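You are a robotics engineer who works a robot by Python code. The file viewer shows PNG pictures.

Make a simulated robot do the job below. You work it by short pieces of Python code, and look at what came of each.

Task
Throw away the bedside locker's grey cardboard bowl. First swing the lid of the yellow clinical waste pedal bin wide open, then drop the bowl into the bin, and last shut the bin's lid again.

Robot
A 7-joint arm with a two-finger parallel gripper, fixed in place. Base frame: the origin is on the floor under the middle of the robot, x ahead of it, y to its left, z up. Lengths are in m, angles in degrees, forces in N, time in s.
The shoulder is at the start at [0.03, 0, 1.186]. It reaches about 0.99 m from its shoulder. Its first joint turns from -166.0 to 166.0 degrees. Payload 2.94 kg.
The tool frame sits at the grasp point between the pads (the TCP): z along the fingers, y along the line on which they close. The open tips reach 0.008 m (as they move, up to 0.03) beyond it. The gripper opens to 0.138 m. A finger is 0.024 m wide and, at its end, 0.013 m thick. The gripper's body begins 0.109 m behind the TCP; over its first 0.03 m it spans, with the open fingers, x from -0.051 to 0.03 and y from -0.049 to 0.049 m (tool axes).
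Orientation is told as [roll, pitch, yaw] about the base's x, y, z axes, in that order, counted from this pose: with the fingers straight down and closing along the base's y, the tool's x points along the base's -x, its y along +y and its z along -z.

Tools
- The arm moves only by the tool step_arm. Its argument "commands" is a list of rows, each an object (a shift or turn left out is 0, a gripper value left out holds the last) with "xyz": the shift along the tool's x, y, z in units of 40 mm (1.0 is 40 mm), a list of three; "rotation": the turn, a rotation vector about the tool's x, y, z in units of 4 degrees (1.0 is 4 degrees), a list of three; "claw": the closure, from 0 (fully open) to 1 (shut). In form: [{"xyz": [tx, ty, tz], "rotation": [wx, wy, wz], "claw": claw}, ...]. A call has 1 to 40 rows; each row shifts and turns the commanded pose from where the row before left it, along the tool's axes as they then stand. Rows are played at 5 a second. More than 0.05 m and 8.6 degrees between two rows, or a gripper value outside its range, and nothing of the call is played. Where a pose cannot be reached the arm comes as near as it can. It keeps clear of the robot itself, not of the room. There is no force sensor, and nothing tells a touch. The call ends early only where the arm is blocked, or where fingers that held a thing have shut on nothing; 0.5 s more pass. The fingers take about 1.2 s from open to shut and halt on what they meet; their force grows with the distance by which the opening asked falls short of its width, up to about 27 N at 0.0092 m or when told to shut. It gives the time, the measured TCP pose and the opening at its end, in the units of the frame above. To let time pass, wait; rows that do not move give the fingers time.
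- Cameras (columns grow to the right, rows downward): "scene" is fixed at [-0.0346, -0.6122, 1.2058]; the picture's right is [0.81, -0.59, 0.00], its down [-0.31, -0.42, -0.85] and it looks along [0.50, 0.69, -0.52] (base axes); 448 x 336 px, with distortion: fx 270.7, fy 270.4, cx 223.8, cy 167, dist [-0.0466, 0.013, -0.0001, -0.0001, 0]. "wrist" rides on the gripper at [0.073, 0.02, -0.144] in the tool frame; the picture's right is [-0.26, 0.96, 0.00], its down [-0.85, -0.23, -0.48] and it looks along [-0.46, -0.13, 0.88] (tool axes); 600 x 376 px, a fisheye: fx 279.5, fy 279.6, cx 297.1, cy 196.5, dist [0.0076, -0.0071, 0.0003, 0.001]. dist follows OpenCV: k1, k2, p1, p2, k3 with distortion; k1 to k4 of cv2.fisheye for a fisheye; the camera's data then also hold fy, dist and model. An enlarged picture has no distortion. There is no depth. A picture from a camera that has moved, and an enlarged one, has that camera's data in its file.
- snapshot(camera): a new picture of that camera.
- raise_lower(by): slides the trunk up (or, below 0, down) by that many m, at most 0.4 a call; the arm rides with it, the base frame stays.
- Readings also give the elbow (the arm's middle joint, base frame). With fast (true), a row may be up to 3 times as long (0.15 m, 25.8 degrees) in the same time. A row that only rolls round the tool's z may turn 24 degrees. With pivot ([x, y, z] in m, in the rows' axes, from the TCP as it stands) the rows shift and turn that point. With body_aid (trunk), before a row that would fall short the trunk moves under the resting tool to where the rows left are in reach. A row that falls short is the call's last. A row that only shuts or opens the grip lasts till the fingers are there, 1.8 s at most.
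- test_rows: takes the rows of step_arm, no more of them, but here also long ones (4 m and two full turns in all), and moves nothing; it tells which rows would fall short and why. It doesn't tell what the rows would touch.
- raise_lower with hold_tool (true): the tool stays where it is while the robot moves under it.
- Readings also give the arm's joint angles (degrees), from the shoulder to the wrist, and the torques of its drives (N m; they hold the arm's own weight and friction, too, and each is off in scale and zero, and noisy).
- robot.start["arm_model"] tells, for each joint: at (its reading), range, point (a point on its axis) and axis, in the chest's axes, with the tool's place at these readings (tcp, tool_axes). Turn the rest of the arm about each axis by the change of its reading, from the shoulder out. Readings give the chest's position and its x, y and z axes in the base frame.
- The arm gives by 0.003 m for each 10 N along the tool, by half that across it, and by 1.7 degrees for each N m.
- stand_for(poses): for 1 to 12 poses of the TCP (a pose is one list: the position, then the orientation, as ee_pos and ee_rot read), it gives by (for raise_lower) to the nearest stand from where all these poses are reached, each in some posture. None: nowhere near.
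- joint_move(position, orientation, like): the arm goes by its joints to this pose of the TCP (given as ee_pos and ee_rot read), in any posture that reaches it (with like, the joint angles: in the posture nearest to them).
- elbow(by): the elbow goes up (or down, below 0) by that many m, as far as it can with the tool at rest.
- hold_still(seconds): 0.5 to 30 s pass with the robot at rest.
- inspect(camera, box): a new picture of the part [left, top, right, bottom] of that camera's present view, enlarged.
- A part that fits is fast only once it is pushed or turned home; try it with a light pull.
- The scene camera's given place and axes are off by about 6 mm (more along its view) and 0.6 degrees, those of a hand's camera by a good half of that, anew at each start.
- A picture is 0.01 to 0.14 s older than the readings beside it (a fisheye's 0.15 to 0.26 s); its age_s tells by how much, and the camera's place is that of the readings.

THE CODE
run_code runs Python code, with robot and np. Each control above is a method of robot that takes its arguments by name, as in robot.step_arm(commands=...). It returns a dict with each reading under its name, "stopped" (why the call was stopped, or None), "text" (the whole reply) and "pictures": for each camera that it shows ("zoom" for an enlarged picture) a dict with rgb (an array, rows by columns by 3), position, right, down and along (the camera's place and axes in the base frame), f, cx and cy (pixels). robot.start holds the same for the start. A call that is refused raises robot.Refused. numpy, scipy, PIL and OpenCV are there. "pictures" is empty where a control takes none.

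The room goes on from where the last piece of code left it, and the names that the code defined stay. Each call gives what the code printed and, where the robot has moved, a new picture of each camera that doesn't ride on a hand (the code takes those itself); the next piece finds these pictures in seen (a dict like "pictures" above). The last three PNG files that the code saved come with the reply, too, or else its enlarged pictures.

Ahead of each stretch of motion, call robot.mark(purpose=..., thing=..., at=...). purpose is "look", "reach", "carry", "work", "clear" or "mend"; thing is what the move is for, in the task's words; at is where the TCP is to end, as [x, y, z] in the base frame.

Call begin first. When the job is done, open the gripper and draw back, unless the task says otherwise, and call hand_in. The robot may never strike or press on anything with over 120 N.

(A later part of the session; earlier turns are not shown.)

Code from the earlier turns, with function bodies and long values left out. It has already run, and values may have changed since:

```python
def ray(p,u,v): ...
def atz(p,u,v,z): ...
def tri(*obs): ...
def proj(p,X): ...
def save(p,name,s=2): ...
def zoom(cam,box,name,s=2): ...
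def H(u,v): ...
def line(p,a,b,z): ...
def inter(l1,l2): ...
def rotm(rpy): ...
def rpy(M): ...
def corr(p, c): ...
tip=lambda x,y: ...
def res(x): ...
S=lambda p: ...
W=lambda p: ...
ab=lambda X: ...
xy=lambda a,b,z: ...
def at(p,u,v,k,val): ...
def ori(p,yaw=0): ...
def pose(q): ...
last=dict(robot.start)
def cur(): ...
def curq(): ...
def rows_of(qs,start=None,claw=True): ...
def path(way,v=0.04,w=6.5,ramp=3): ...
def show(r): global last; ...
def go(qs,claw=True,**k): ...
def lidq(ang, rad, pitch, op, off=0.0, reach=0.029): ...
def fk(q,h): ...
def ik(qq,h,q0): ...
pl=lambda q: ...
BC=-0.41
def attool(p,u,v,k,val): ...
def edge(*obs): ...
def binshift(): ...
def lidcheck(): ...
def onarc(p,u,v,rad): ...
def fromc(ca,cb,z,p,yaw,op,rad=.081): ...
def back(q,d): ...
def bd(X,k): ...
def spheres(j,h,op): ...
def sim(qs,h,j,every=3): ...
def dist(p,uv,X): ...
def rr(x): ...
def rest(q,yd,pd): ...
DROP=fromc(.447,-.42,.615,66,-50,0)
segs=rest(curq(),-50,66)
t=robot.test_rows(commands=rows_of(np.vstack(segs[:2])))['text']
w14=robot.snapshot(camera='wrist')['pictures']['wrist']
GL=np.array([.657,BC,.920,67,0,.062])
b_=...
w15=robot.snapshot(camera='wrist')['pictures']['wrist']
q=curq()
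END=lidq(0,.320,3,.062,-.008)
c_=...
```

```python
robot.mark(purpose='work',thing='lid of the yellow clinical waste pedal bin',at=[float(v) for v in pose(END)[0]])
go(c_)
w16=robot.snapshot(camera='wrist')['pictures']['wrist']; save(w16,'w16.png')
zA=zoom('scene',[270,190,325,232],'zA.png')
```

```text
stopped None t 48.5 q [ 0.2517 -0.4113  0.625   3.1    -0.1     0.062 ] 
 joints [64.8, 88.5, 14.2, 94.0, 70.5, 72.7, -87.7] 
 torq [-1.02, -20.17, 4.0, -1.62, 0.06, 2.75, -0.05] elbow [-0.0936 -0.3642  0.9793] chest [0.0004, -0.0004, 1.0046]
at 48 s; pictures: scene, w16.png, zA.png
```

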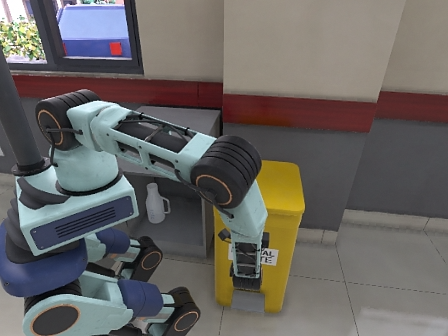

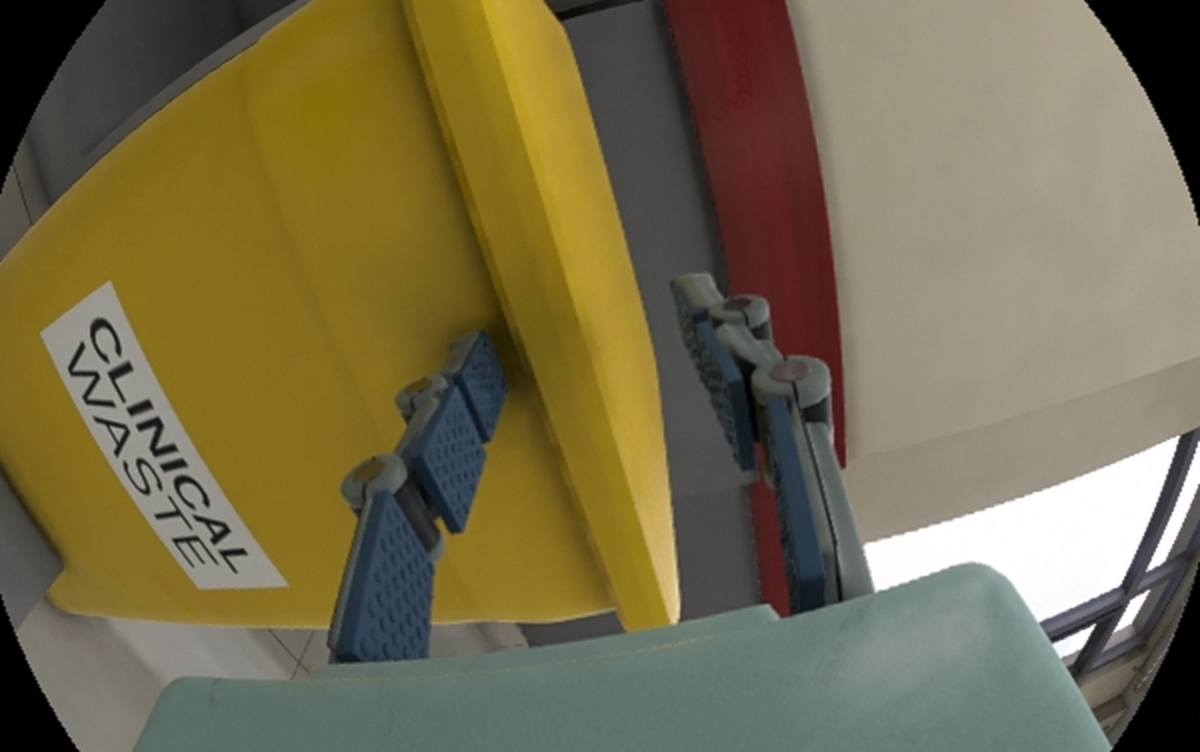

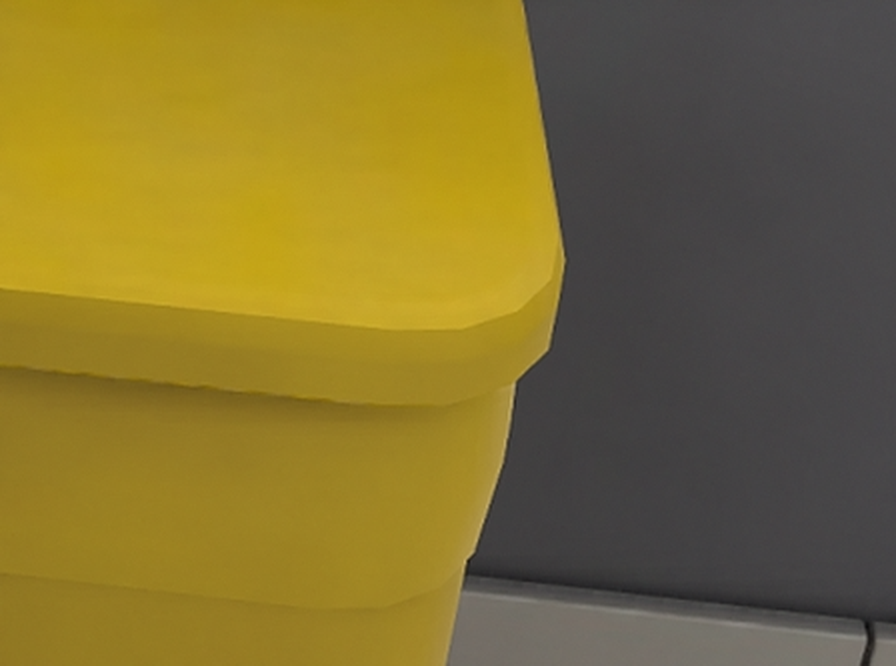

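```python
E=[.18,BC,.78,25,0,.138]
pp=path([curq(),[.20,BC,.632,4,0,.09],[.183,BC,.69,12,0,.12],E],v=.035,ramp=2)
t=robot.test_rows(commands=rows_of(pp))['text'];print(t)
if t.startswith('every'):
    robot.mark(purpose='clear',thing='lid of the yellow clinical waste pedal bin',at=[float(v) for v in pose(E)[0]])
    go(pp)
    w17=robot.snapshot(camera='wrist')['pictures']['wrist']; save(w17,'w17.png')
    zB=zoom('scene',[135,175,225,265],'zB.png'); zC=zoom('scene',[205,148,315,230],'zC.png')
```

```text
every row is in reach
stopped None t 50.3 q [ 0.1791 -0.4099  0.7802 25.2     0.      0.137 ] 
 joints [64.6, 46.5, 7.9, 120.6, 68.2, 63.5, -74.1] 
 torq [-0.79, -18.14, 1.58, -4.42, 0.18, 2.45, 0.0] elbow [-0.0732 -0.2877  1.2283] chest [0.0004, -0.0006, 1.0046]
at 50 s; pictures: scene, w17.png, zB.png, zC.png
```

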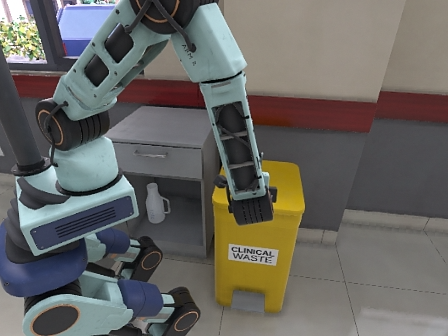

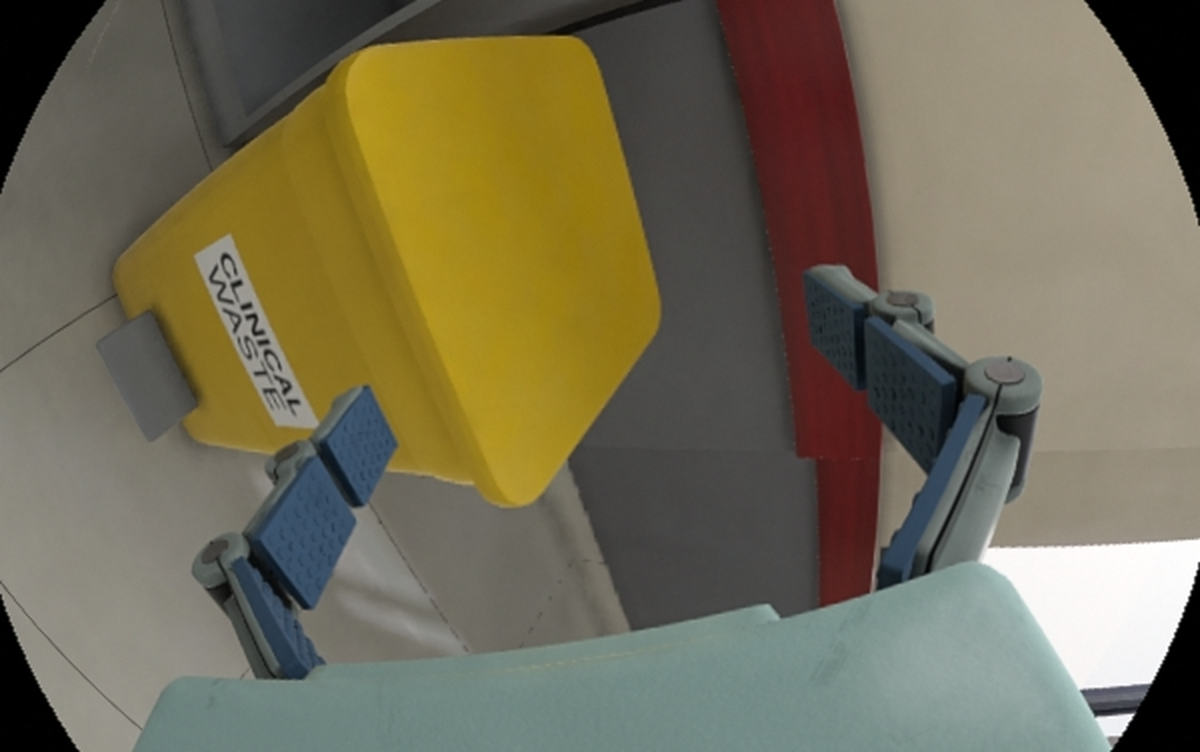

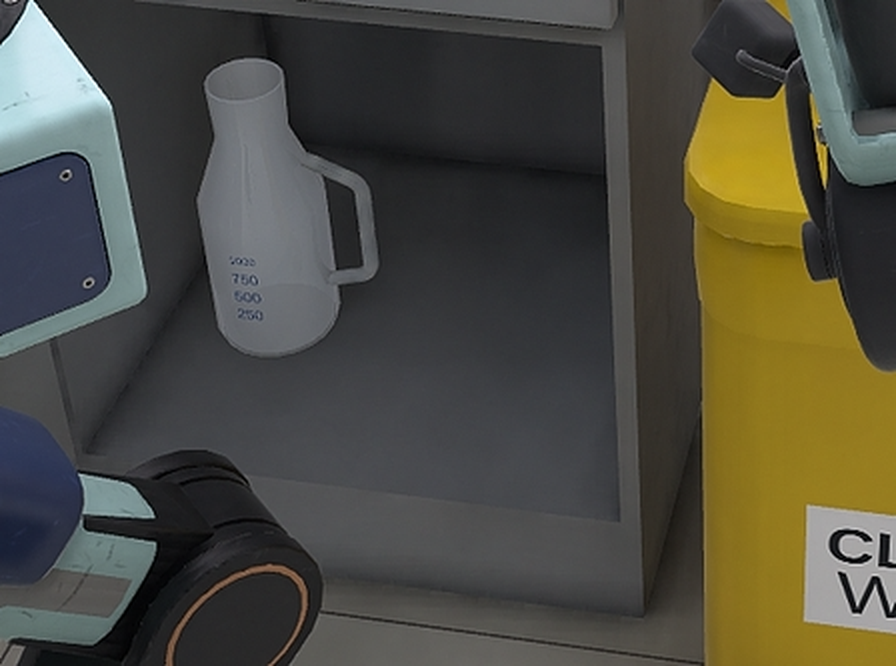

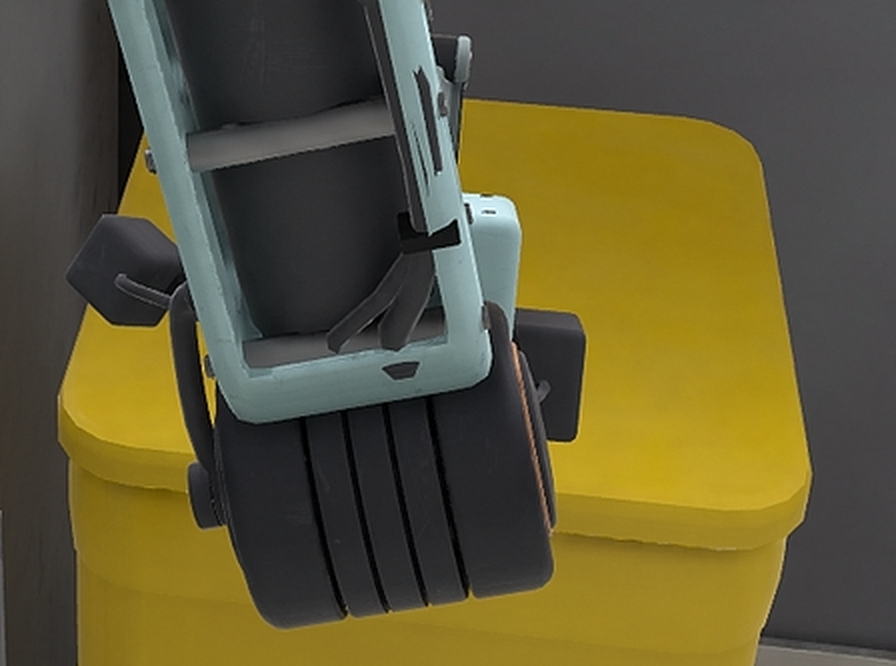

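Request:
hand_in()

```text
Handed in.
```

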